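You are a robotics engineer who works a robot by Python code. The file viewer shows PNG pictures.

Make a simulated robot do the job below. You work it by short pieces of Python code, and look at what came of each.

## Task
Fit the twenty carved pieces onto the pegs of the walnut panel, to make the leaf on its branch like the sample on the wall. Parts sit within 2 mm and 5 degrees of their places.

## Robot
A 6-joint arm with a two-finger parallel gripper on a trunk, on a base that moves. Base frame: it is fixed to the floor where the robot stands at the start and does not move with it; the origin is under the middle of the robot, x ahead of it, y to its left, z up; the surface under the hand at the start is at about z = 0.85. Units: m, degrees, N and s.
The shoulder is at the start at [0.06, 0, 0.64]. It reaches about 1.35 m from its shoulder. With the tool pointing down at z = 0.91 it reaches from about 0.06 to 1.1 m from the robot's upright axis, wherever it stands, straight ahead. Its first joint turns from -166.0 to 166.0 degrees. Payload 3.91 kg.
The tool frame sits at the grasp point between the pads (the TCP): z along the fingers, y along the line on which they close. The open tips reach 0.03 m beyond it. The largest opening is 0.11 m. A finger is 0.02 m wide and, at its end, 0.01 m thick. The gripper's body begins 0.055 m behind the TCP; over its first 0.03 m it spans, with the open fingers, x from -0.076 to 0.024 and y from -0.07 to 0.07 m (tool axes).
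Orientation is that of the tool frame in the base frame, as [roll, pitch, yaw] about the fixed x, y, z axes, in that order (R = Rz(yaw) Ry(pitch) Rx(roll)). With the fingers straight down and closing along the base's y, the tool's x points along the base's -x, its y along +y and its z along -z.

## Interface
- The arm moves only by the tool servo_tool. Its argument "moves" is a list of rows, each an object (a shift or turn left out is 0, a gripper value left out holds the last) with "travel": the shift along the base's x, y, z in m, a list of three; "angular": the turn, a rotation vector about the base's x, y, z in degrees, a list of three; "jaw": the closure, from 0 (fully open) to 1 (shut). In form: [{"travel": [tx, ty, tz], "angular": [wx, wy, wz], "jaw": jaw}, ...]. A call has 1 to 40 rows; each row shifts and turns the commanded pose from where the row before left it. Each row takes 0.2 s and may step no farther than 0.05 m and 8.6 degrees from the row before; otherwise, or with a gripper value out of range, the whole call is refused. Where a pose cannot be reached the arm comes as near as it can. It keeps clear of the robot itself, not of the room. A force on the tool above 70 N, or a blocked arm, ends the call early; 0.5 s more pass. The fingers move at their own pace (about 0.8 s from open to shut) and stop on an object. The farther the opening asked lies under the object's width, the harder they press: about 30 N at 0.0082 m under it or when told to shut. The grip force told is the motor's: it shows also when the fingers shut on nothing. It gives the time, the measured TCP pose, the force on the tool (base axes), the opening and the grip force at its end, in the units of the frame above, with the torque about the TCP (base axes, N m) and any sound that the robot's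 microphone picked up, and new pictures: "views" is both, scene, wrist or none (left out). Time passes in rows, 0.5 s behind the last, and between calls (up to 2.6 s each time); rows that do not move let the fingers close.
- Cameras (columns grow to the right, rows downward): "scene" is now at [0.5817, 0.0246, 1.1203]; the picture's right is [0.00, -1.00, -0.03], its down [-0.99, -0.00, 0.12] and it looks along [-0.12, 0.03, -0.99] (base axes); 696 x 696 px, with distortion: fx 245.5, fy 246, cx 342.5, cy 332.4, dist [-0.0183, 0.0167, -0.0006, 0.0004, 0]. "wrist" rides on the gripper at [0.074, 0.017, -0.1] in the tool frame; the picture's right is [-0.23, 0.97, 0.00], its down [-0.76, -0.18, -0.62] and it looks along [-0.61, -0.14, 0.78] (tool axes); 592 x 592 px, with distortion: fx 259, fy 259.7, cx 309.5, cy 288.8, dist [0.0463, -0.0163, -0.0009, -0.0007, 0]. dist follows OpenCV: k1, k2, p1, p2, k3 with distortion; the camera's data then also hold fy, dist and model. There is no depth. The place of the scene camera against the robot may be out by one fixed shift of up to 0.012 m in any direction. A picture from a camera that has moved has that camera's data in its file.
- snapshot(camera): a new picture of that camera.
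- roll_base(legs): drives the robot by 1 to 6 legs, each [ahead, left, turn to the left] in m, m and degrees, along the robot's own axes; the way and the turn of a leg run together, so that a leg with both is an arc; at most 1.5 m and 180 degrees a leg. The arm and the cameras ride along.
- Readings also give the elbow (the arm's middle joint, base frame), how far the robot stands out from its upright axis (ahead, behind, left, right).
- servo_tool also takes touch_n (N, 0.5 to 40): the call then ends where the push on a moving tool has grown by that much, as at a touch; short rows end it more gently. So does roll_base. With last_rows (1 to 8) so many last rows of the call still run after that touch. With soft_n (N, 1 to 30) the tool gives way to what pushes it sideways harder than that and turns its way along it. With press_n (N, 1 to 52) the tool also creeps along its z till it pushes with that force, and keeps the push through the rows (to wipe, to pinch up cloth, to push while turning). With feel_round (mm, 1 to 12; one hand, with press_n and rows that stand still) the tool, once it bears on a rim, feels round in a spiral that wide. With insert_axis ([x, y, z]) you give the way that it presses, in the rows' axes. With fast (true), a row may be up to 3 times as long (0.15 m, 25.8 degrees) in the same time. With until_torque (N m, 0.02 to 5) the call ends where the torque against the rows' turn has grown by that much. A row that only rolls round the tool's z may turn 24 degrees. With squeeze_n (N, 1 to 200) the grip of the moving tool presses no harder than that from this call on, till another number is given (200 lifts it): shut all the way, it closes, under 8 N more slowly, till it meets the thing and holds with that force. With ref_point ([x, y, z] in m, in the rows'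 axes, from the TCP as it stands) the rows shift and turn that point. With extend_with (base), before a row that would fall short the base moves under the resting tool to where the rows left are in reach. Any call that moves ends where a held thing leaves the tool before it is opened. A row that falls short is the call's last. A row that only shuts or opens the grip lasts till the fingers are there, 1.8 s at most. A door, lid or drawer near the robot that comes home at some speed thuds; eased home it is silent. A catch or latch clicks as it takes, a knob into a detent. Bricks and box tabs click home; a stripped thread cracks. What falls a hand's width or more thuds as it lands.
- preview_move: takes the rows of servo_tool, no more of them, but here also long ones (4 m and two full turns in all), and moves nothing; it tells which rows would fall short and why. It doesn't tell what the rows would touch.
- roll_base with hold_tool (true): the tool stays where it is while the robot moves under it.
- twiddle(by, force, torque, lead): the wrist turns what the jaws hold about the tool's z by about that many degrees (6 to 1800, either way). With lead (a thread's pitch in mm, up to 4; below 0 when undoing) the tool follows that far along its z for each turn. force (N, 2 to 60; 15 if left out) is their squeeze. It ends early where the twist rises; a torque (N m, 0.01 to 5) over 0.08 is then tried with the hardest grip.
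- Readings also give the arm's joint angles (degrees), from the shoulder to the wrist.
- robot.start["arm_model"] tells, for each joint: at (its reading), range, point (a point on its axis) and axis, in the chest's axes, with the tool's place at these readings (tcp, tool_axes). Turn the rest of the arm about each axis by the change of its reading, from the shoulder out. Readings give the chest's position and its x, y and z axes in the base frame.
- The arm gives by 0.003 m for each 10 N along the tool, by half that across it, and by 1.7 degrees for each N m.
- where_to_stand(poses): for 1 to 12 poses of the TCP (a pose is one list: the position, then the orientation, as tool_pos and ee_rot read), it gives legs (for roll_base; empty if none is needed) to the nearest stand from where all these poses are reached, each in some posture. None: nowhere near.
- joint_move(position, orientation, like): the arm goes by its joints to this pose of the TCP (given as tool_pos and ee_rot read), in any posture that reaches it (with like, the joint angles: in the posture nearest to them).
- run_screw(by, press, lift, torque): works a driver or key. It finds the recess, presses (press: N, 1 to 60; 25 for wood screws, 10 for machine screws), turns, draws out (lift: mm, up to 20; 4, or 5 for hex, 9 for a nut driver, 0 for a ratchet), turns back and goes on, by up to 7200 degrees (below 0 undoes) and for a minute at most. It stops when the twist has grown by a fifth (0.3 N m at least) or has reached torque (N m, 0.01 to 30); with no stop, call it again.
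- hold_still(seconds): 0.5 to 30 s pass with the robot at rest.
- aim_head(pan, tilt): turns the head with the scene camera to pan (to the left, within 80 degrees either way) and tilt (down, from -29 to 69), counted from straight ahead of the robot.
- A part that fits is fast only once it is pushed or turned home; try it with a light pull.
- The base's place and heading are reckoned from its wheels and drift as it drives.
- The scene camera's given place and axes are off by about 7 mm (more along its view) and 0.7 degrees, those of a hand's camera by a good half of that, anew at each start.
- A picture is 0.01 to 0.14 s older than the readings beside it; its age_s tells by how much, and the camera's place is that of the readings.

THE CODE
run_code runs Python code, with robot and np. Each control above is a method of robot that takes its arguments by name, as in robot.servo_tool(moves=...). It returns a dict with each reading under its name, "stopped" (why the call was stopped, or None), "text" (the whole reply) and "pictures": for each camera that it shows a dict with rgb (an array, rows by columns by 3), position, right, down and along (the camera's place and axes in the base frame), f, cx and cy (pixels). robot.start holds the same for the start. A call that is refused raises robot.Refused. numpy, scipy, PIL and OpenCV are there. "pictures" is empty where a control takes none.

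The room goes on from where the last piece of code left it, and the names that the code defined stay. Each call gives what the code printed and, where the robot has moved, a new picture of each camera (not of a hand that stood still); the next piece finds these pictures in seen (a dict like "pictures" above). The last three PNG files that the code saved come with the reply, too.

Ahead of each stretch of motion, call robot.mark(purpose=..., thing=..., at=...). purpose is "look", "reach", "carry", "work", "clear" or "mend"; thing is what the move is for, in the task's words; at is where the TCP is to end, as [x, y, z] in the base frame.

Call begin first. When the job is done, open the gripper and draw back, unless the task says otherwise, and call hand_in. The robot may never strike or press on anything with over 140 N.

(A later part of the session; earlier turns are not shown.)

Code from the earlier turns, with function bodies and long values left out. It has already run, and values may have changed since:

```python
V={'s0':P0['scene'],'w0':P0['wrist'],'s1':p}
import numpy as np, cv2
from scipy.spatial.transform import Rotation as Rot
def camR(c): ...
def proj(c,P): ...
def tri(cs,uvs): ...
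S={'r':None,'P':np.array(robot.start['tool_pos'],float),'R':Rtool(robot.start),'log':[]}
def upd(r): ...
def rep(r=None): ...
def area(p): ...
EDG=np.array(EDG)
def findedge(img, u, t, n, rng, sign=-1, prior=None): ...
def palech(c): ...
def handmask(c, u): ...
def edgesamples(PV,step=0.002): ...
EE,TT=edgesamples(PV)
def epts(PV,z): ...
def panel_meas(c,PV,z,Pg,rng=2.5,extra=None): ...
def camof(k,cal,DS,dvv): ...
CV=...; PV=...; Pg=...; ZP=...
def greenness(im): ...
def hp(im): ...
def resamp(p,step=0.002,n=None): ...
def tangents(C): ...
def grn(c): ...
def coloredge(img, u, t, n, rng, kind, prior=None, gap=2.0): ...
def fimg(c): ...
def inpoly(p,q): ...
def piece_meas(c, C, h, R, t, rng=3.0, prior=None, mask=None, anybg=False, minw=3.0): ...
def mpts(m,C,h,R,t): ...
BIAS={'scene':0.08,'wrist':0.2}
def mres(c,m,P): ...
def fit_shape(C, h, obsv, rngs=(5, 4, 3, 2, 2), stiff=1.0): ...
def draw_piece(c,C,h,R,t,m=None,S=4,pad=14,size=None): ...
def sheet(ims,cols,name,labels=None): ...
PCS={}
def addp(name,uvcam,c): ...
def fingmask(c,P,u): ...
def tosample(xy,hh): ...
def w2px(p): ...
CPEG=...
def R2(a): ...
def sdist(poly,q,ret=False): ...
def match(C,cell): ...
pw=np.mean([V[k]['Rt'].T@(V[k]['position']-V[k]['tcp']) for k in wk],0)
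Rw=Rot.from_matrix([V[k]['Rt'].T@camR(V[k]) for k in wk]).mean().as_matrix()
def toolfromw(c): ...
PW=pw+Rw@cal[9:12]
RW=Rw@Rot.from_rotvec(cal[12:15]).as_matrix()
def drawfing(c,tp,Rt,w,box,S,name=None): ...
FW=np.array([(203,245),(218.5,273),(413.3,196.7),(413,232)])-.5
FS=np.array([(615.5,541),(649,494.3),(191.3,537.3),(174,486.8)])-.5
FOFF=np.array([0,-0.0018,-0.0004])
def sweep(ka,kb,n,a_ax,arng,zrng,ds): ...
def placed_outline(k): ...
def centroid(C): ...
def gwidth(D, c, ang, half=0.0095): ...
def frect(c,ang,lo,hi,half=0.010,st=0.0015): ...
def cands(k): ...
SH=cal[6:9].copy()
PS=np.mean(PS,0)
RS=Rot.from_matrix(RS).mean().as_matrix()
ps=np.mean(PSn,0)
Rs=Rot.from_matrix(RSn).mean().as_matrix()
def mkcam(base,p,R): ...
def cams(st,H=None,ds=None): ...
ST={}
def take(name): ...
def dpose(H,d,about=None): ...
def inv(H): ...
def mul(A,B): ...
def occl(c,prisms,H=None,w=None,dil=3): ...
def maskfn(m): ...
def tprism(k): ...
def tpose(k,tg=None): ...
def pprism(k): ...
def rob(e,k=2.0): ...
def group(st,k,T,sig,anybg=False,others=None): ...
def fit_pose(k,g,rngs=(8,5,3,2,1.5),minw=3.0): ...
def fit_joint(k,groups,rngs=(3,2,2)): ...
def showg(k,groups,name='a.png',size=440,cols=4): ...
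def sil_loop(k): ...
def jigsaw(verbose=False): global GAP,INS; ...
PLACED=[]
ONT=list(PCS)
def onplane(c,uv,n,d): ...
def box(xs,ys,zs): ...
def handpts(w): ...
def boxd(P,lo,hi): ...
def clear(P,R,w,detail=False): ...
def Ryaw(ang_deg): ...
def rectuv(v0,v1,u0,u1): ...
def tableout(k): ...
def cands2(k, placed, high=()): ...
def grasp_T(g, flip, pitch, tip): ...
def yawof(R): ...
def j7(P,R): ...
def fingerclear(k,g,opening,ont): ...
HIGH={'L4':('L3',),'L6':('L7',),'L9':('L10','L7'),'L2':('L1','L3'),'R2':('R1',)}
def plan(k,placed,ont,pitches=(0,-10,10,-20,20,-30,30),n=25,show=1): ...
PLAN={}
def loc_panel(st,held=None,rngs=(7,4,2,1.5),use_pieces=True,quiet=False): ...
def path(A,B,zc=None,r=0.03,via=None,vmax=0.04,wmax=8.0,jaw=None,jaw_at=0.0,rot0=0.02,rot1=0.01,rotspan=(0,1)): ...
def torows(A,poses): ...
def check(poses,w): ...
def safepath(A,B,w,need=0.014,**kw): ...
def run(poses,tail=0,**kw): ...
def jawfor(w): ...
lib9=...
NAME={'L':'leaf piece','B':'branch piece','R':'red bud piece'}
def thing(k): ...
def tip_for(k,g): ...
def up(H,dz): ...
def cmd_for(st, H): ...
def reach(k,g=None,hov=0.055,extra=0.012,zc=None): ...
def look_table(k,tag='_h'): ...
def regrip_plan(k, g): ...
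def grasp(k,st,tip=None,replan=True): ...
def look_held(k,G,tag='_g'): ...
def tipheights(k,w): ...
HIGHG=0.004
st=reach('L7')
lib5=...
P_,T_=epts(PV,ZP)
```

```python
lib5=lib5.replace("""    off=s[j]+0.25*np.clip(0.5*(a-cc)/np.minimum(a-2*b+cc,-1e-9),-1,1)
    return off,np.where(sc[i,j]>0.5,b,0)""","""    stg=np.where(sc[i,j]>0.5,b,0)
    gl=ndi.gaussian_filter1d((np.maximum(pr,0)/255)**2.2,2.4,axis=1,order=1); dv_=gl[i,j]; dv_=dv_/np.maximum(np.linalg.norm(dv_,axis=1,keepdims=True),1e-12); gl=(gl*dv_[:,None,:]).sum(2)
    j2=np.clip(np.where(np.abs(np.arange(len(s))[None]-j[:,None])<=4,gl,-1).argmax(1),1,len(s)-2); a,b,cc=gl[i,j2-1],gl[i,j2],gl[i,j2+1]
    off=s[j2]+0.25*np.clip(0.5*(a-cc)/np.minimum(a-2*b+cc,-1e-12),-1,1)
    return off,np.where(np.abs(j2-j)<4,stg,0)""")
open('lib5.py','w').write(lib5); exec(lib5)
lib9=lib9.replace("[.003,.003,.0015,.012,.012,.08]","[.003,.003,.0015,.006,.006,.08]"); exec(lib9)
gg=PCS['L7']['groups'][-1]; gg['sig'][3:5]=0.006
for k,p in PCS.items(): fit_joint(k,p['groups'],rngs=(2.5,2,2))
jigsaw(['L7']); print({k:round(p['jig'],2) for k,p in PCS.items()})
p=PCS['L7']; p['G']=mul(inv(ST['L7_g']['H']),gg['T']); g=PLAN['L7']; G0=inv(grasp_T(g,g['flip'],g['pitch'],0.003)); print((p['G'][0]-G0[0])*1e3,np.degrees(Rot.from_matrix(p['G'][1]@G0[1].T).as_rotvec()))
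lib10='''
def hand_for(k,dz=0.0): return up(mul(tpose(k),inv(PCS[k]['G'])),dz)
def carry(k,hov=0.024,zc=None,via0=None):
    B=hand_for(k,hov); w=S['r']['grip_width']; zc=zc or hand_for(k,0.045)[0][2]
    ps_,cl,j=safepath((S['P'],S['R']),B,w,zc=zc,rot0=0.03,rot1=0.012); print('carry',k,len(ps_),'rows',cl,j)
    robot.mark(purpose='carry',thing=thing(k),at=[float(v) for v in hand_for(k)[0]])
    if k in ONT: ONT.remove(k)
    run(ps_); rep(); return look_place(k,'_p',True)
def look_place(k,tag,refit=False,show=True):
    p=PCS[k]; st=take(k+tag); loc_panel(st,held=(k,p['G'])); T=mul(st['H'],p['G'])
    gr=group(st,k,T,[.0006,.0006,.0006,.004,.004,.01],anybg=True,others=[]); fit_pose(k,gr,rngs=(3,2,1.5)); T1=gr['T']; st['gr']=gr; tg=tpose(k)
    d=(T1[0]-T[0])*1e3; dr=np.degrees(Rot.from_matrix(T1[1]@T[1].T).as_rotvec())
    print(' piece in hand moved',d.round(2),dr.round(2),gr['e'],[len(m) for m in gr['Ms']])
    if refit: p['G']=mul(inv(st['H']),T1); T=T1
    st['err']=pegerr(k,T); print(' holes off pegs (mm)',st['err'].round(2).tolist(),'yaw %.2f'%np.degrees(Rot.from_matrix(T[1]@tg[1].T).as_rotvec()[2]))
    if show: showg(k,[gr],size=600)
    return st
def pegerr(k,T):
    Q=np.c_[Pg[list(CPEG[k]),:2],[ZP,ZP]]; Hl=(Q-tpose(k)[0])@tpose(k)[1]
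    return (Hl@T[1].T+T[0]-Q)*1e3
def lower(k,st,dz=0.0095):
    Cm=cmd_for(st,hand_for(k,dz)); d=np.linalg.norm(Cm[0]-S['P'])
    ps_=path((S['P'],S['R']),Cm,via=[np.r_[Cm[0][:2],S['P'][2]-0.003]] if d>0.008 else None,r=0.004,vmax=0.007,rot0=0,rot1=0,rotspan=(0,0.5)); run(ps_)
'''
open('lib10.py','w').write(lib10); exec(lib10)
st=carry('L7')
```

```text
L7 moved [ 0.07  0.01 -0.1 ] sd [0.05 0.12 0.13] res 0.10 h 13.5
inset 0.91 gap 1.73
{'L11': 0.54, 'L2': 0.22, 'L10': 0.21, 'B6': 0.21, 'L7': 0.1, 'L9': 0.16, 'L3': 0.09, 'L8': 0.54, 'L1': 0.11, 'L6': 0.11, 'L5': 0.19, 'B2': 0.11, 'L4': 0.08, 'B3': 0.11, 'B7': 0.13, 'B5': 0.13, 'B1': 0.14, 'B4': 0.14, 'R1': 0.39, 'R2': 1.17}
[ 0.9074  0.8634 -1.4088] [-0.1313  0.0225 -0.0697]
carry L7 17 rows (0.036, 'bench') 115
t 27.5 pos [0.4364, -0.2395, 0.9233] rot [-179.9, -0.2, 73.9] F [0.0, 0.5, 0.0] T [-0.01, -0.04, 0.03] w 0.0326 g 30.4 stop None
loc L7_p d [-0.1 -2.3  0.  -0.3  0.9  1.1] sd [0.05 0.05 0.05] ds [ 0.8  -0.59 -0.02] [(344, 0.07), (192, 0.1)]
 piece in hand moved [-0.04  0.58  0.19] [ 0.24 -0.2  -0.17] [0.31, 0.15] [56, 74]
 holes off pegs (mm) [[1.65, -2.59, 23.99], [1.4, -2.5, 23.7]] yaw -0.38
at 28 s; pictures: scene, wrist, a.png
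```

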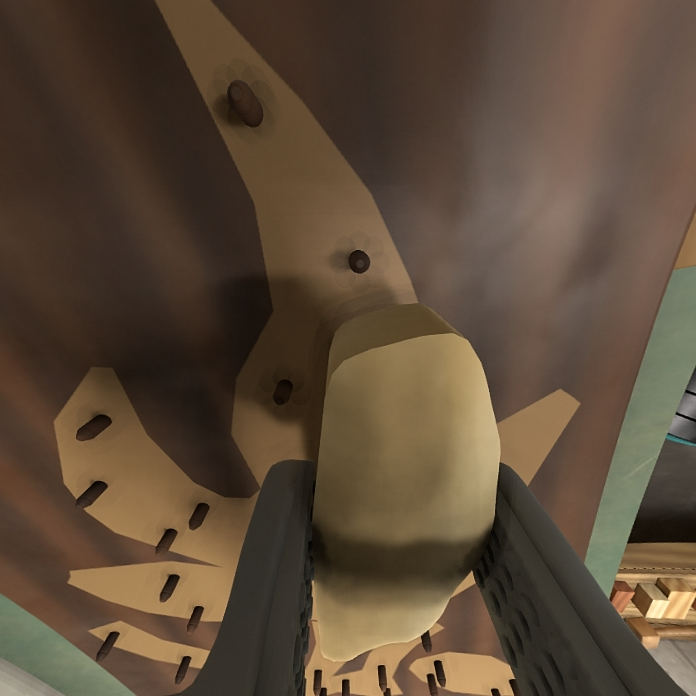

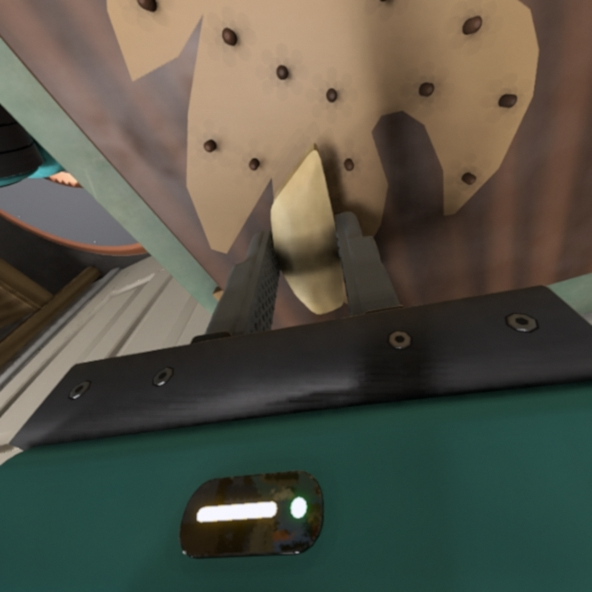

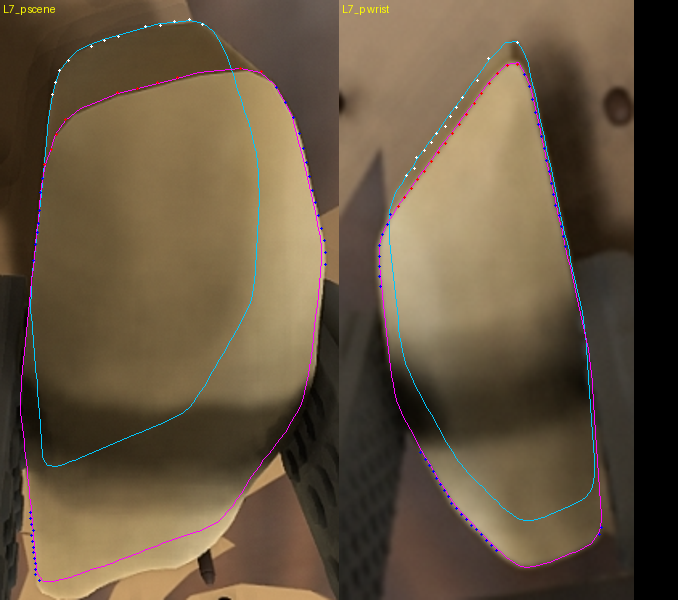

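```python
for i in '789':
    s,w=V['s'+i],V['w'+i]; R=Rot.from_matrix([camR(w)@Rw.T,camR(s)@Rs.T,s['Rt']]).mean([2,2,1]).as_matrix(); P=np.mean([w['position']-R@pw,s['position']-R@ps,s['tcp']],0)
    ST['sv'+i]=dict(name='sv'+i,s=s,w=w,H0=(P,R),H=(P,R),ds=np.zeros(6),open=0.11,placed=[],ontable=[]); loc_panel(ST['sv'+i],quiet=True)
CAL0=(PW.copy(),RW.copy(),PS.copy(),RS.copy(),SH.copy(),PV.copy()); GOFF=np.zeros(6)
lib11='''
def recal(names,fitmap=True):
    global PW,RW,PS,RS,SH,PV,GOFF
    sts=[ST[n] for n in names]; PW0,RW0,PS0,RS0,SH0,PV0=CAL0; n=len(sts); rv=lambda A,B:Rot.from_matrix(A@B.T).as_rotvec(); nv=PV.size
    x=np.r_[PW-PW0,rv(RW,RW0),PS-PS0,rv(RS,RS0),SH-SH0,GOFF,np.concatenate([np.r_[s['H'][0]-s['H0'][0],rv(s['H'][1],s['H0'][1]),np.zeros(6)] for s in sts]),(PV-PV0).ravel()]
    def setp(x):
        global PW,RW,PS,RS,SH,PV
        PW=PW0+x[:3]; RW=Rot.from_rotvec(x[3:6]).as_matrix()@RW0; PS=PS0+x[6:9]; RS=Rot.from_rotvec(x[9:12]).as_matrix()@RS0; SH=SH0+x[12:15]; PV=PV0+x[-nv:].reshape(-1,2)
    def f(x,parts=False):
        setp(x); P,T=epts(PV,ZP); o=[x[:21]/np.r_[[.002]*3,[.004]*3,[.002]*3,[.004]*3,[.002]*3,[.001]*3,[.002]*3],x[-nv:]/0.00012]; ee=[]
        for j,s in enumerate(sts):
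            d=x[21+12*j:33+12*j]; gl=np.r_[x[15:18]+np.cross(x[18:21],s['H0'][0]-[.5,-.15,.9]),x[18:21]]
            o+=[(d[:6]-gl)/np.r_[[.0007]*3,[.003]*3],d[6:]/np.r_[[.00005]*3,[.0003]*3]]
            for c,(idx,q,nn) in zip(cams(s,dpose(s['H0'],d),d[6:]),s['ME']):
                e=((proj(c,P[idx])-q)*nn).sum(1)+BIAS[c['cam']] if len(idx) else np.zeros(0); ee.append(e); o.append(rob(e/0.25,1.2))
        return ee if parts else np.concatenate(o)
    from scipy.sparse import lil_matrix
    m=len(f(x)); sp=lil_matrix((m,len(x)),dtype=int); r=0; sp[np.arange(21),np.arange(21)]=1; sp[21+np.arange(nv),len(x)-nv+np.arange(nv)]=1; r=21+nv
    for j,s in enumerate(sts):
        k=12+sum(len(me[0]) for me in s['ME']); sp[r:r+k,:21]=1; sp[r:r+k,21+12*j:33+12*j]=1; r+=12
        for me in s['ME']:
            for a in(0,1):
                for b in(0,1): sp[r+np.arange(len(me[0])),len(x)-nv+2*EDG[EE[me[0]],a]+b]=1
            r+=len(me[0])
    from scipy.optimize._numdiff import approx_derivative,group_columns
    sp=sp.tocsr(); grp=group_columns(sp)
    for it in range(6):
        J=approx_derivative(f,x,method='2-point',abs_step=1e-7,sparsity=(sp,grp)); A=(J.T@J).toarray(); x=x-np.linalg.solve(A,J.T@f(x))
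    ee=f(x,True); GOFF=x[15:21].copy(); sd=np.sqrt(np.diag(np.linalg.inv(A)))
    for j,s in enumerate(sts): d=x[21+12*j:33+12*j]; s['H']=dpose(s['H0'],d); s['ds']=d[6:]
    print('cal',(x[:21]*1e3).round(2)); print('sd ',(sd[:21]*1e3).round(2)); print('map moved',np.abs(x[-nv:]).mean()*1e3,'res',[round(float(np.median(np.abs(e))),2) for e in ee if len(e)])
    print([((s['H'][0]-s['H0'][0])*1e3).round(1).tolist() for s in sts])
def refresh(k):
    # the piece's close views, with the present camera mounts
    for g in PCS[k]['groups']:
        if g['name'] in ST and not g['name'].startswith('sv'):
            cs=cams(ST[g['name']]); g['cams']=[(cs[0 if c['cam']=='scene' else 1],mk,ab) for c,mk,ab in g['cams']]
'''
open('lib11.py','w').write(lib11); exec(lib11)
import time; t0=time.time()
CALST=['sv7','sv8','sv9','L7_p']; recal(CALST); print(time.time()-t0)
refresh('L7'); print(fit_joint('L7',PCS['L7']['groups'],rngs=(3,2,2))); jigsaw(['L7'])
p=PCS['L7']; p['G']=mul(inv(ST['L7_g']['H']),p['groups'][-1]['T']); print((p['G'][0]-G0[0])*1e3)
st=look_place('L7','_p',True)
```

```text
cal [-0.51  0.58  0.38  0.34 -0.62  0.59 -0.8   1.37 -0.59  0.79 -0.13 -0.07  0.04 -0.74 -0.88 -0.38 -0.86  0.13 -1.27  0.29 -0.5 ]
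sd  [0.43 0.45 0.9  1.43 1.46 1.78 0.4  0.49 1.47 1.42 1.44 1.78 0.05 0.09 1.47 0.4  0.41 0.86 1.15 1.28 1.52]
map moved 0.019016692457888347 res [0.09, 0.06, 0.05, 0.05, 0.05, 0.04, 4.25, 0.08]
[[-0.4, -0.4, 0.4], [-1.0, -1.0, -0.4], [0.3, -0.5, -0.2], [-0.4, -1.4, 0.5]]
1.0092930793762207
0.09934235475953787
L7 moved [ 0.1   0.18 -0.23] sd [0.05 0.12 0.13] res 0.09 h 13.7
inset 0.91 gap 1.77
[ 1.1892  1.4065 -1.4738]
loc L7_p d [-0.5 -1.5  0.4 -1.   0.2  1.6] sd [0.05 0.05 0.05] ds [ 1.67 -1.68  0.03] [(344, 0.08), (188, 0.07)]
 piece in hand moved [-0.14 -0.09 -0.07] [ 0.1  -0.01  0.07] [0.29, 0.19] [54, 74]
 holes off pegs (mm) [[1.66, -2.59, 24.1], [1.52, -2.54, 23.9]] yaw -0.22
at 28 s; pictures: a.png
```

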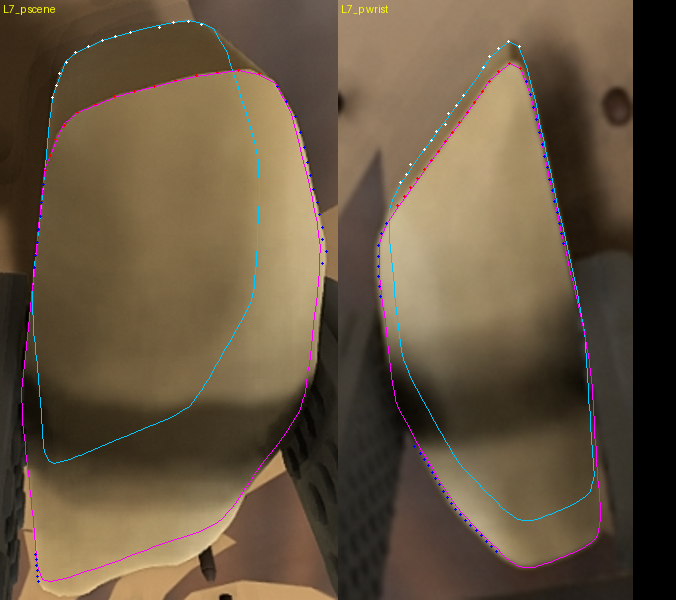

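```python
lib11=lib11.replace("o.append(rob(e/0.25,1.2))","o.append(e/0.25*(WT[len(ee)-1] if WT else 1))").replace("    def setp(x):","    WT=[]\n    def setp(x):")
lib11=lib11.replace("    for it in range(6):\n","    for it in range(7):\n        if it>1: WT[:]=[1/np.sqrt(1+(e/0.25)**2) for e in f(x,True)]\n")
open('lib11.py','w').write(lib11); exec(lib11)
recal(CALST)
refresh('L7'); print(fit_joint('L7',PCS['L7']['groups'],rngs=(4,3,2,2))); jigsaw(['L7'])
p=PCS['L7']; p['G']=mul(inv(ST['L7_g']['H']),p['groups'][-1]['T']); print((p['G'][0]-G0[0])*1e3)
st=look_place('L7','_p',True)
```

```text
cal [-0.63  0.82  0.22  0.89 -0.24  0.16 -0.51  0.16 -0.1   0.56  0.39  0.12  0.09  0.67 -0.28 -0.54 -0.94 -0.02 -0.58 -0.48 -0.3 ]
sd  [0.43 0.45 0.9  1.42 1.46 1.78 0.4  0.49 1.47 1.42 1.44 1.78 0.04 0.04 1.47 0.4  0.41 0.86 1.14 1.28 1.52]
map moved 0.012687408756033632 res [0.05, 0.05, 0.05, 0.05, 0.04, 0.04, 0.06, 0.06]
[[-0.6, -0.6, 0.1], [-1.1, -1.2, -0.5], [-0.2, -0.7, -0.1], [-0.6, -1.4, 0.3]]
0.08659764291995183
L7 moved [ 0.02  0.09 -0.03] sd [0.05 0.12 0.13] res 0.08 h 13.7
inset 0.92 gap 1.76
[ 1.0024  1.4026 -1.4639]
loc L7_p d [-0.6 -1.4  0.3 -0.6  0.5  1.5] sd [0.05 0.05 0.05] ds [0.   0.   0.02] [(347, 0.07), (187, 0.06)]
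 piece in hand moved [ 0.05 -0.08  0.09] [-0.02 -0.04  0.13] [0.18, 0.13] [53, 77]
 holes off pegs (mm) [[1.64, -2.73, 24.1], [1.51, -2.69, 23.96]] yaw -0.20
at 28 s; pictures: a.png
```

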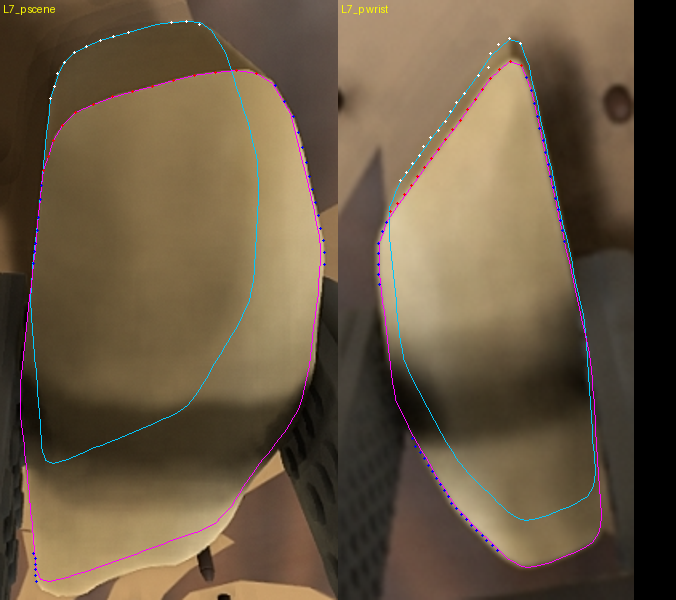

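```python
s7=ST['sv7']; cs=cams(s7); print([(s7['H'][1].T@(tri([cs[1],cs[0]],[a,b])-s7['H'][0])*1000).round(1).tolist() for a,b in zip(FW,FS)])
lower('L7',st); rep()
st=look_place('L7','_q')
```

```text
[[8.7, -57.3, 29.9], [-10.1, -57.0, 29.3], [9.1, 55.1, 29.2], [-10.1, 55.1, 29.4]]
t 28.5 pos [0.4337, -0.2351, 0.909] rot [-179.8, -0.1, 74.4] F [-0.4, -0.5, 0.0] T [-0.03, -0.01, 0.0] w 0.0326 g 29.6 stop None
loc L7_q d [ 0.1 -0.7  0.6  0.7  0.6  2.2] sd [0.04 0.04 0.04] ds [-0.01  0.06  0.02] [(283, 0.08), (169, 0.06)]
 piece in hand moved [0.02 0.01 0.08] [0.1  0.03 0.06] [0.19, 0.16] [54, 77]
 holes off pegs (mm) [[-0.66, 1.56, 9.97], [-0.46, 1.5, 9.82]] yaw 0.30
at 29 s; pictures: scene, wrist, a.png
```

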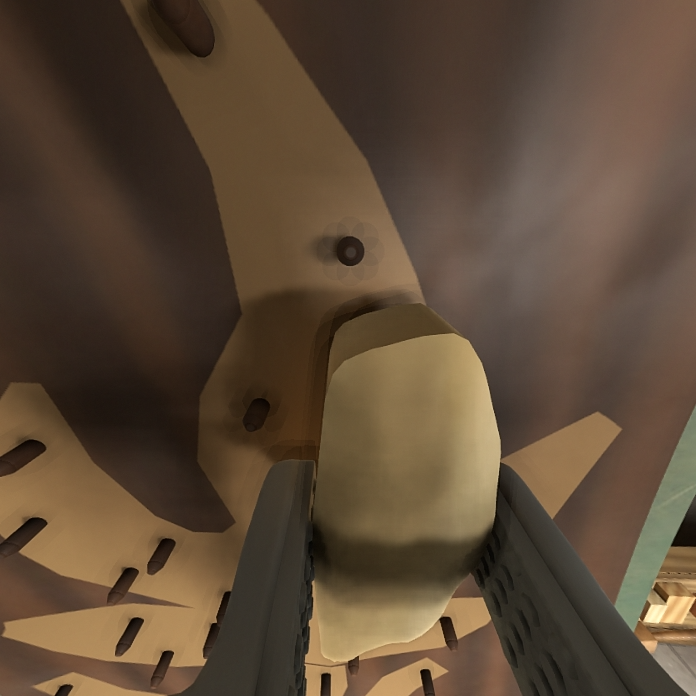

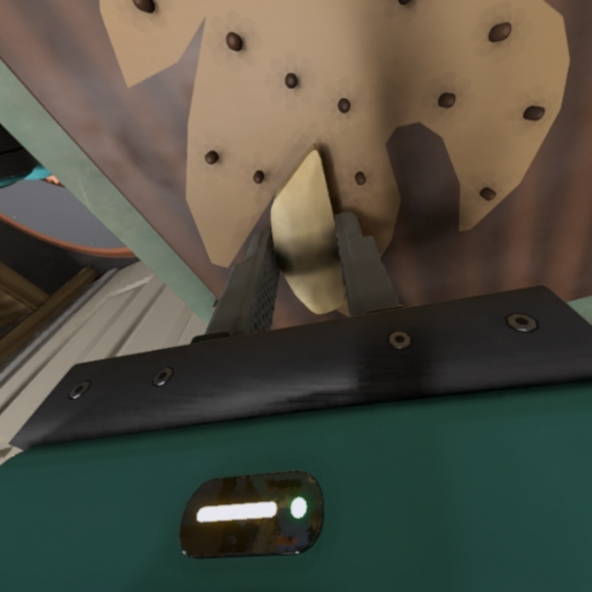

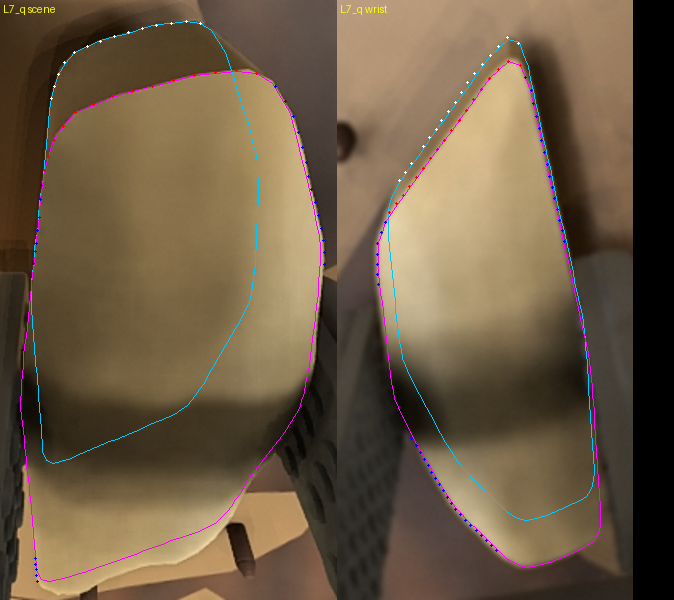

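```python
FOFF=np.array([-0.0005,-0.0008,-0.0003])
def errs(st): print('   H-cmd',((st['H'][0]-st['cmd'][0])*1e3).round(2),np.degrees(Rot.from_matrix(st['H'][1]@st['cmd'][1].T).as_rotvec()).round(2),'reading-cmd',((st['s']['tcp']-st['cmd'][0])*1e3).round(1))
errs(ST['L7_p']); errs(st)
st=look_place('L7','_q1',show=False); errs(st)
lower('L7',st,0.0085); rep()
st=look_place('L7','_r',show=False); errs(st)
upd(robot.hold_still(seconds=1.0)); rep()
st=look_place('L7','_s',show=False); errs(st)
```

```text
H-cmd [ 1.09 -2.37 -0.1 ] [ 0.11 -0.06 -0.19] reading-cmd [ 0.6 -1.4 -0.4]
   H-cmd [ 0.44 -0.93  0.31] [ 0.29 -0.18  0.11] reading-cmd [-0.6  0.2 -0.2]
loc L7_q1 d [ 0.1 -0.7  0.6  0.7  0.7  2.4] sd [0.04 0.04 0.04] ds [-0.01  0.04  0.02] [(273, 0.07), (170, 0.06)]
 piece in hand moved [0.02 0.02 0.08] [0.11 0.02 0.06] [0.19, 0.15] [62, 77]
 holes off pegs (mm) [[-0.65, 1.56, 9.98], [-0.45, 1.49, 9.83]] yaw 0.31
   H-cmd [ 0.45 -0.94  0.32] [ 0.29 -0.17  0.12] reading-cmd [-0.6  0.2 -0.2]
t 29.1 pos [0.4325, -0.2359, 0.9088] rot [-179.9, 0.4, 73.8] F [-0.3, 0.5, -0.6] T [0.01, 0.03, 0.04] w 0.0326 g 30.3 stop None
loc L7_r d [ 0.3 -0.6  0.   0.6  0.3  1. ] sd [0.04 0.04 0.04] ds [0.01 0.07 0.02] [(238, 0.08), (169, 0.05)]
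 piece in hand moved [0.04 0.03 0.06] [0.1  0.02 0.05] [0.16, 0.16] [63, 78]
 holes off pegs (mm) [[-0.82, 0.82, 8.19], [-0.96, 0.86, 8.37]] yaw -0.22
   H-cmd [-0.42  0.04  0.08] [ 0.03 -0.15 -0.1 ] reading-cmd [-2.4  0.9  1. ]
t 30.1 pos [0.4325, -0.2359, 0.9088] rot [-179.8, 0.4, 74.0] F [-0.1, -0.1, 0.6] T [0.0, 0.01, -0.01] w 0.0326 g 30.3 stop None
loc L7_s d [ 0.1 -1.1 -0.1  0.2  0.1 -0. ] sd [0.04 0.04 0.04] ds [0.01 0.07 0.01] [(236, 0.08), (172, 0.06)]
 piece in hand moved [0.03 0.03 0.06] [0.09 0.03 0.06] [0.18, 0.14] [64, 78]
 holes off pegs (mm) [[-1.1, 0.17, 8.08], [-1.24, 0.21, 8.28]] yaw -0.22
   H-cmd [-0.68 -0.6  -0.02] [ 0.01 -0.13 -0.1 ] reading-cmd [-2.4  0.9  1. ]
at 30 s; pictures: scene, wrist
```

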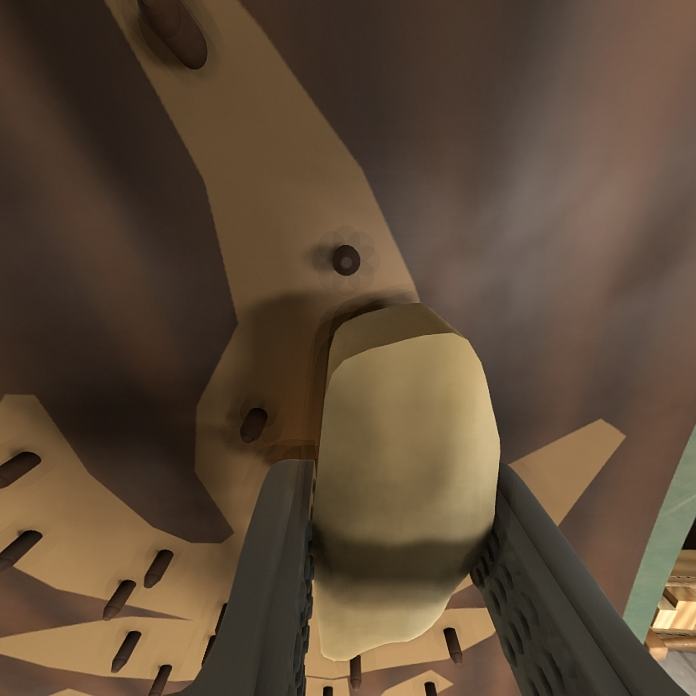

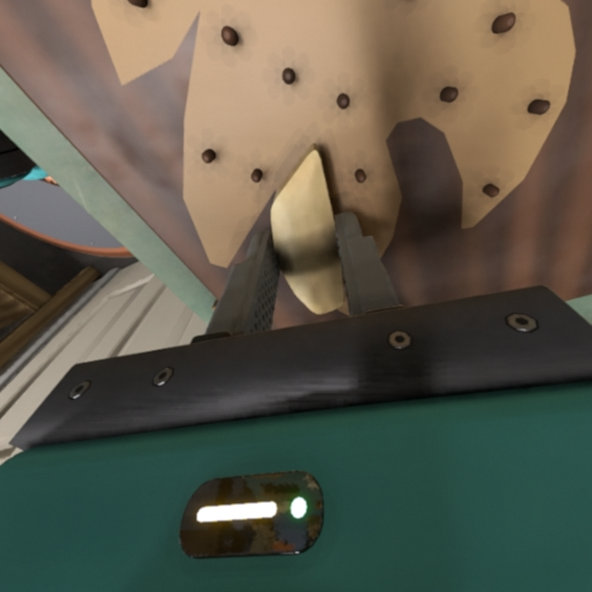

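```python
def sink(k,st,touch=4.0,to=-0.002,wait=3,step=0.001):
    T=mul(st['H'],PCS[k]['G']); dz=st['err'][:,2].mean()/1e3; Cm=cmd_for(st,hand_for(k,dz)); ps_=[(Cm[0],Cm[1],None)]*(1+wait)
    n=int(np.ceil((dz-to)/step)); ps_+=[(Cm[0]-[0,0,(dz-to)*(i+1)/n],Cm[1],None) for i in range(n)]
    PCS[k]['seatcmd']=(Cm[0]-[0,0,dz],Cm[1])
    r=run(ps_,touch_n=touch); rep(); return r
r=sink('L7',st); print(r['text'])
st=look_place('L7','_t'); errs(st)
```

```text
stopped: stopped in row 11: the force on the tool changed by as much as was asked; the commanded pose now lies on the row's line, as far along as the tool got
t 32.8 pos [0.4346, -0.2385, 0.9042] rot [-179.7, -0.2, 74.4] F [-0.9, 1.3, 0.0] T [0.03, 0.03, -0.03] w 0.0326 g 30.1 stop stopped in row 11: the force on the tool changed by as much as was asked; the commanded pose now lies on the row's line, as far along as the tool got
clock: 32.8
tool_pos: [0.4346, -0.2385, 0.9042]
ee_rot: [-179.7, -0.2, 74.4]
contact_force: [-0.9, 1.3, 0.0]
wrist_torque: [0.03, 0.03, -0.03]
grip_width: 0.0326
grasp_force: 30.1
joint angles: [32.4, -13.5, 0.0, 120.6, 0.1, 73.1, 73.2]
elbow: [-0.0158, 0.0501, 1.2253]
joints allow a turn about the tool's z of: [90.0, -240.0]
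robot x, y, heading: [-0.0005, 0.0009, 0.0]
stands out: [0.502, 0.305, 0.305, 0.357]
chest position: [0.0617, -0.001, 0.6397]
chest axes: [[1.0, 0.0, -0.0017], [0.0, 1.0, 0.0005], [0.0017, -0.0005, 1.0]]
head pan, tilt: [0.0, 21.9]
stopped in row 11: the force on the tool changed by as much as was asked; the commanded pose now lies on the row's line, as far along as the tool got
loc L7_t d [-0.2 -0.6 -0.1 -0.2 -0.1  1. ] sd [0.04 0.04 0.04] ds [0.   0.07 0.02] [(217, 0.09), (175, 0.05)]
 piece in hand moved [0.02 0.04 0.09] [0.15 0.04 0.09] [0.17, 0.16] [62, 78]
 holes off pegs (mm) [[0.11, -0.32, 4.43], [0.27, -0.37, 4.26]] yaw 0.25
   H-cmd [ 0.95  0.32 -0.25] [-0.02  0.06 -0.04] reading-cmd [0. 0. 0.]
at 33 s; pictures: scene, wrist, a.png
```

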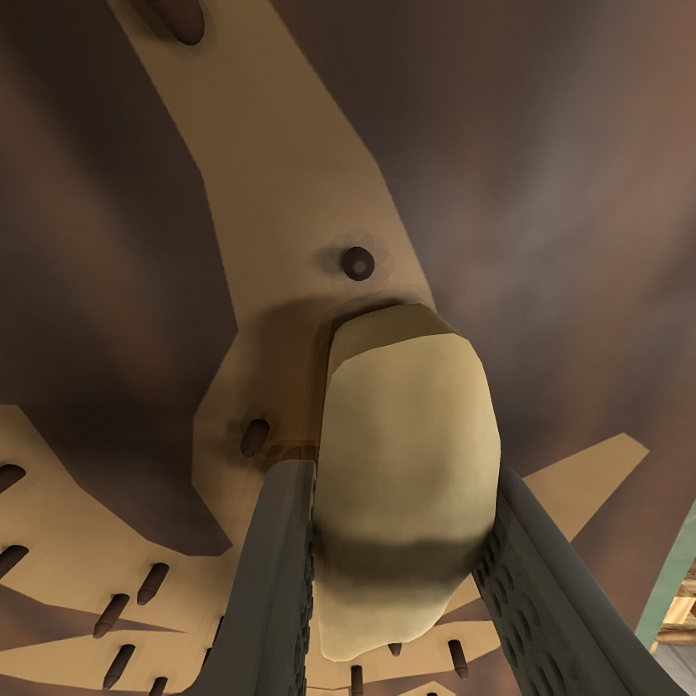

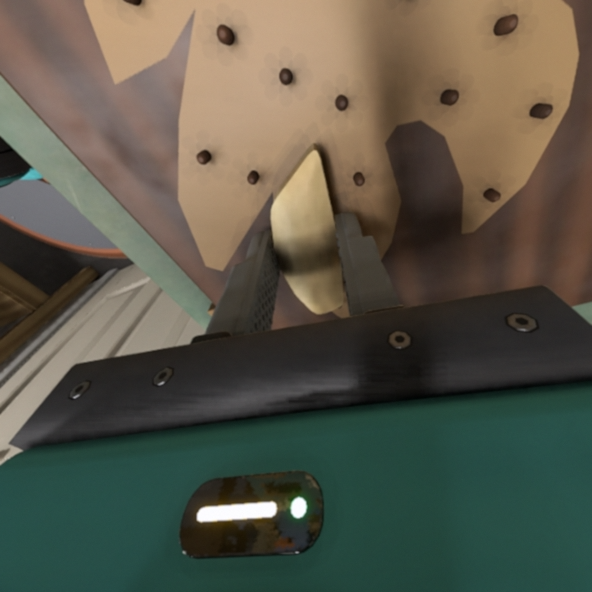

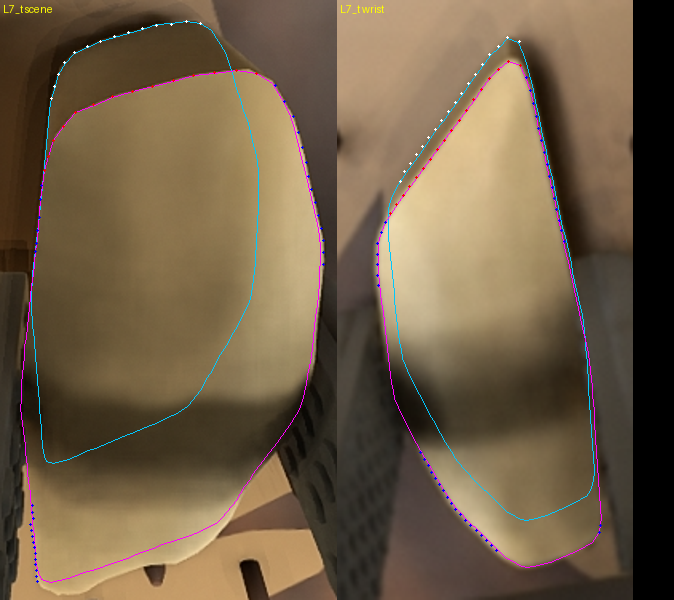

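```python
k='L7'; sc_=PCS[k]['seatcmd']; S['P']=sc_[0]+[0,0,st['err'][:,2].mean()/1e3]; S['R']=sc_[1]
robot.mark(purpose='work',thing=thing(k),at=[float(v) for v in sc_[0]])
r=upd(robot.servo_tool(moves=[{'travel':[0,0,0]}]*6,press_n=15)); print(r['text'])
st=look_place('L7','_u')
```

```text
clock: 34.1
tool_pos: [0.4348, -0.2377, 0.8984]
ee_rot: [-179.6, 0.1, 74.2]
contact_force: [-5.5, 0.1, 13.2]
mean force: [-3.92, 1.56, 10.56]
wrist_torque: [-0.01, 0.0, -0.01]
grip_width: 0.0326
grasp_force: 29.9
joint angles: [32.4, -13.2, 0.0, 121.0, 0.0, 72.6, 73.5]
elbow: [-0.0162, 0.0481, 1.2312]
joints allow a turn about the tool's z of: [90.0, -240.0]
robot x, y, heading: [-0.0005, 0.0009, 0.0]
stands out: [0.502, 0.305, 0.305, 0.357]
chest position: [0.0604, 0.0008, 0.6398]
chest axes: [[1.0, 0.0, -0.0008], [0.0, 1.0, 0.0001], [0.0008, -0.0001, 1.0]]
head pan, tilt: [0.0, 21.9]
loc L7_u d [-0.5 -1.1  0.4 -0.1 -0.9  1. ] sd [0.03 0.04 0.04] ds [-0.    0.07  0.01] [(175, 0.11), (171, 0.06)]
 piece in hand moved [0.01 0.06 0.24] [0.07 0.11 0.08] [0.21, 0.17] [60, 78]
 holes off pegs (mm) [[0.21, -0.38, -0.31], [0.29, -0.4, -0.42]] yaw 0.12
at 34 s; pictures: scene, wrist, a.png
```

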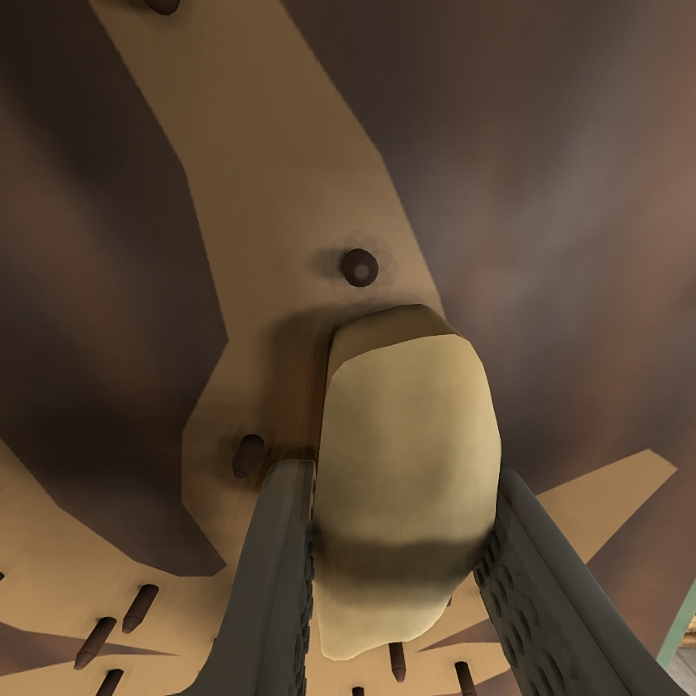

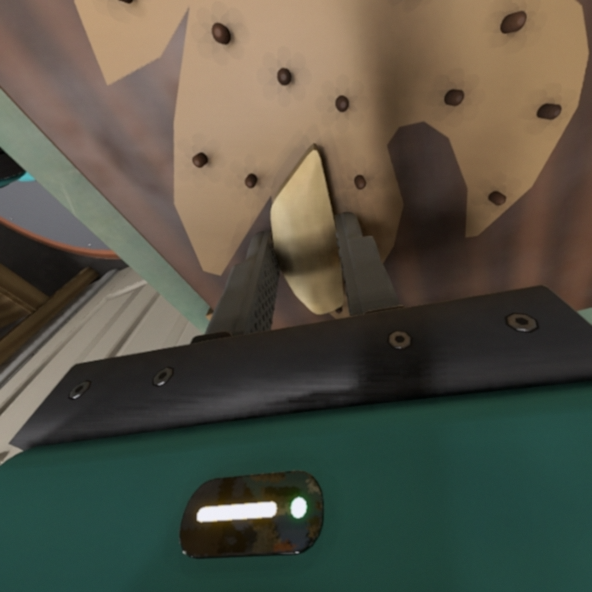

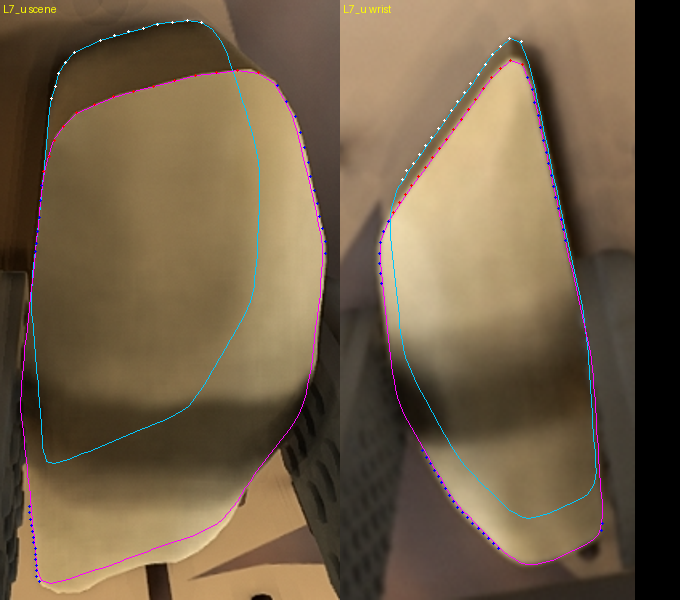

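```python
Tseat=st['gr']['T']
def still(n): return [{'travel':[0,0,0]}]*n
r=upd(robot.servo_tool(moves=[{'travel':[0,0,0.0015]}]*2+still(3))); print(r['contact_force'],r.get('mean force'),r['tool_pos'],r['stopped'])
st=look_place('L7','_v',show=False)
```

```text
[-4.8, 0.3, 7.9] [-4.66, 1.76, 8.39] [0.4349, -0.2377, 0.8985] None
loc L7_v d [-0.3 -1.   0.4  0.2 -0.5  1.3] sd [0.03 0.04 0.04] ds [-0.01  0.08  0.01] [(173, 0.09), (171, 0.06)]
 piece in hand moved [0.02 0.05 0.24] [0.07 0.11 0.08] [0.22, 0.17] [60, 78]
 holes off pegs (mm) [[0.27, -0.39, -0.29], [0.3, -0.39, -0.39]] yaw 0.04
at 35 s; pictures: scene, wrist
```

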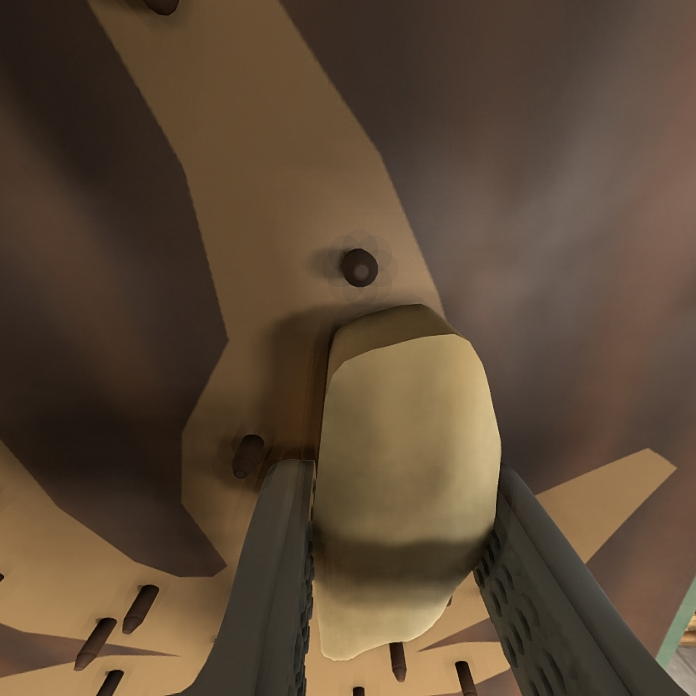

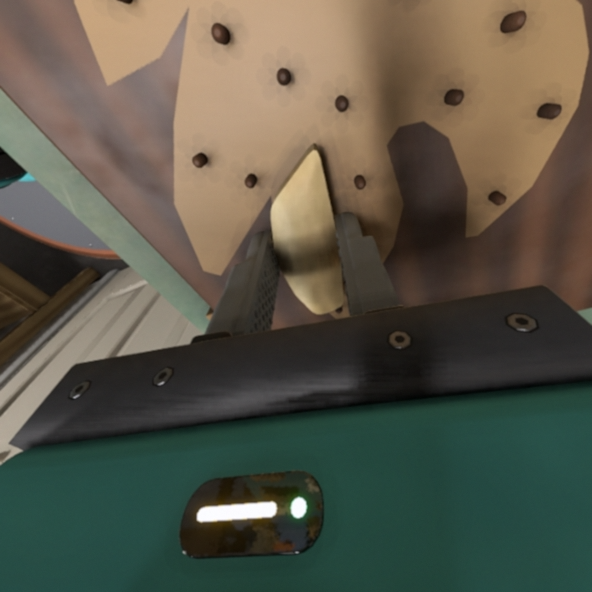

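```python
r=upd(robot.servo_tool(moves=[{'travel':[0,0,0.0026]}]*2+still(4))); print(r['contact_force'],r.get('mean force'),r['tool_pos'],r['stopped'])
st=look_place('L7','_w',show=False)
```

```text
[0.9, 0.3, -1.0] [-1.71, 0.85, -0.7] [0.4366, -0.2385, 0.9009] None
loc L7_w d [-1.1 -0.8  0.3 -0.2 -0.5  0.6] sd [0.03 0.04 0.04] ds [-0.    0.08  0.03] [(197, 0.1), (177, 0.06)]
 piece in hand moved [0.03 0.02 0.18] [0.01 0.1  0.07] [0.2, 0.19] [59, 78]
 holes off pegs (mm) [[0.18, -0.39, 2.05], [0.23, -0.41, 1.93]] yaw 0.08
at 37 s; pictures: scene, wrist
```

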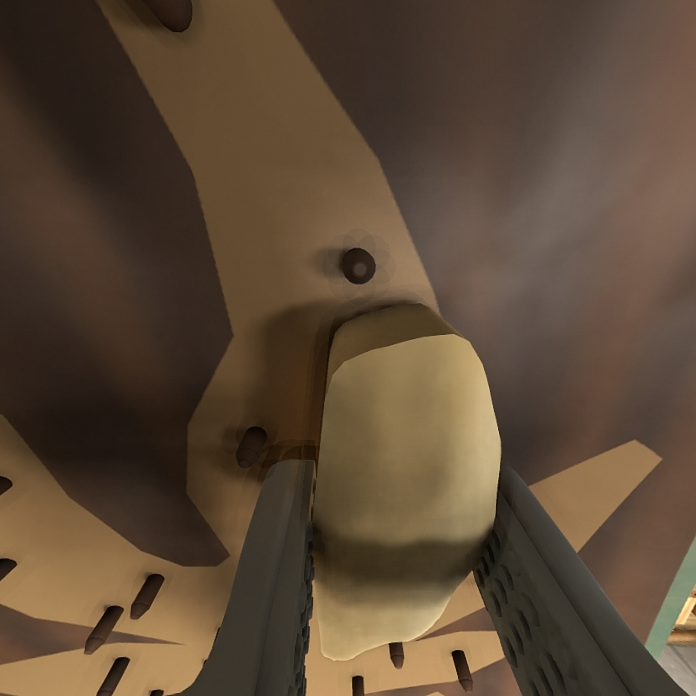

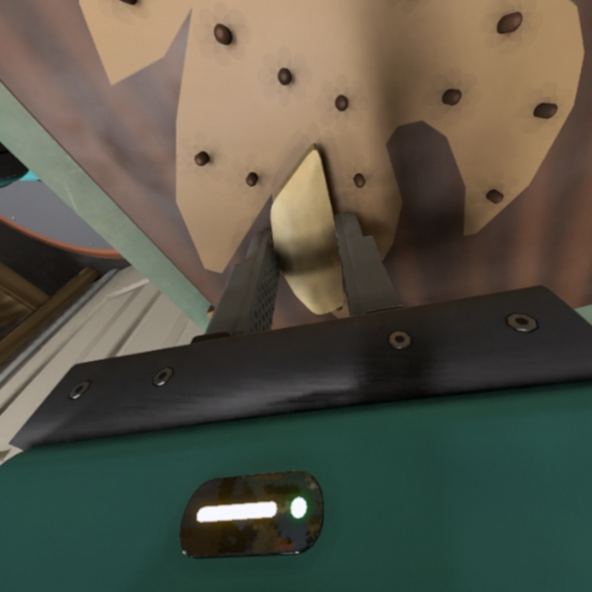

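```python
S['P']=sc_[0]+[0,0,0.0025]; S['R']=sc_[1]
robot.mark(purpose='work',thing=thing(k),at=[float(v) for v in sc_[0]])
run([(S['P']+[0,0,0.003],S['R'],None),(S['P']+[0,0,0.006],S['R'],None)]); rep()
r=upd(robot.servo_tool(moves=[{'travel':[0,0,-0.002]}]*4+still(7),press_n=30)); print(r['text'])
st=look_place('L7','_x',show=False)
```

```text
t 37.4 pos [0.4353, -0.2382, 0.9083] rot [-179.6, 0.0, 74.2] F [1.0, -0.1, 0.0] T [0.02, 0.01, 0.04] w 0.0326 g 29.1 stop None
clock: 39.7
tool_pos: [0.4351, -0.2384, 0.8984]
ee_rot: [-180.0, 0.0, 74.2]
contact_force: [-0.8, 0.2, 28.4]
mean force: [-0.77, 0.35, 29.82]
wrist_torque: [-0.02, -0.06, -0.07]
grip_width: 0.0326
grasp_force: 30.4
joint angles: [32.4, -13.3, 0.0, 121.2, 0.0, 72.1, 73.5]
elbow: [-0.0174, 0.048, 1.2291]
joints allow a turn about the tool's z of: [90.0, -240.0]
robot x, y, heading: [-0.0005, 0.0009, 0.0]
stands out: [0.501, 0.305, 0.305, 0.357]
chest position: [0.059, 0.0006, 0.6396]
chest axes: [[1.0, 0.0, -0.0005], [0.0, 1.0, -0.0001], [0.0005, 0.0001, 1.0]]
head pan, tilt: [0.0, 21.9]
loc L7_x d [-0.6 -0.4 -0.3  0.  -0.2 -0.3] sd [0.03 0.03 0.04] ds [-0.01  0.09  0.02] [(168, 0.1), (168, 0.07)]
 piece in hand moved [0.04 0.07 1.25] [0.07 0.14 0.22] [0.2, 0.15] [61, 77]
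 holes off pegs (mm) [[0.13, -0.39, -1.47], [0.15, -0.39, -1.54]] yaw 0.03
at 40 s; pictures: scene, wrist
```

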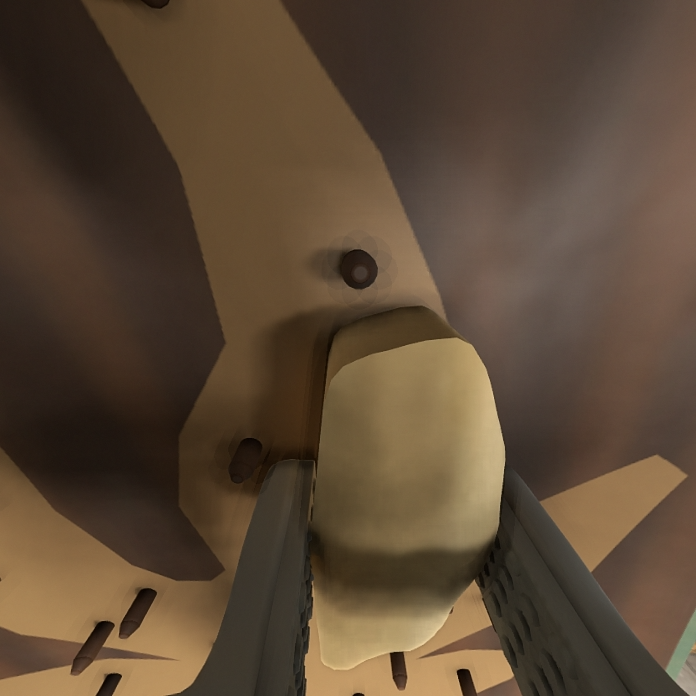

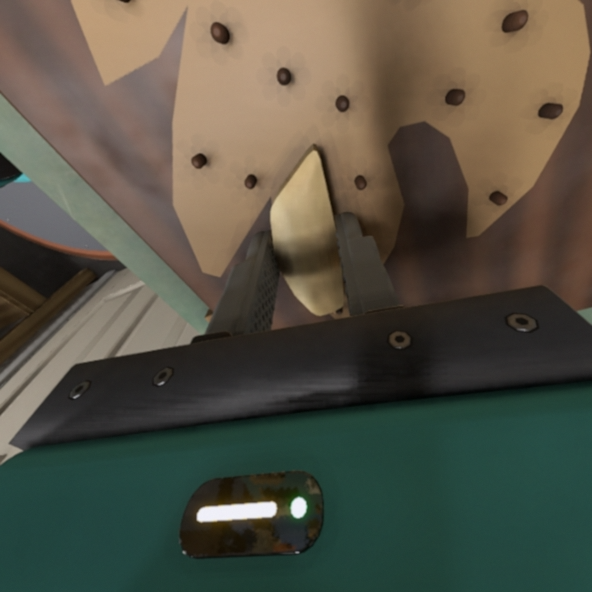

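```python
Tseat=st['gr']['T']
r=upd(robot.servo_tool(moves=[{'travel':[0,0,0.0035]}]*2+still(3))); F=r['mean force'][2]; print(r['contact_force'],r['mean force'])
kz=(29.8-r['contact_force'][2])/7; print('N per mm',kz)
d=max(r['contact_force'][2],0)/max(kz,2.0)*1e-3
r=upd(robot.servo_tool(moves=[{'travel':[0,0,d/2+0.0004]}]*2+still(4))); print(d,r['contact_force'],r['mean force'])
st=look_place('L7','_y',show=False)
```

```text
[-1.4, 0.9, 13.6] [-1.89, 0.95, 13.64]
N per mm 2.3142857142857145
0.005876543209876543 [0.6, 1.0, -0.5] [-0.46, 1.19, -0.27]
loc L7_y d [-0.4 -1.   0.1 -0.   0.4 -0.2] sd [0.03 0.04 0.04] ds [0.  0.1 0. ] [(171, 0.1), (170, 0.06)]
 piece in hand moved [0.04 0.03 1.2 ] [-0.02  0.16  0.22] [0.19, 0.17] [60, 77]
 holes off pegs (mm) [[0.08, -0.37, -0.65], [0.14, -0.39, -0.79]] yaw 0.09
at 42 s; pictures: scene, wrist
```

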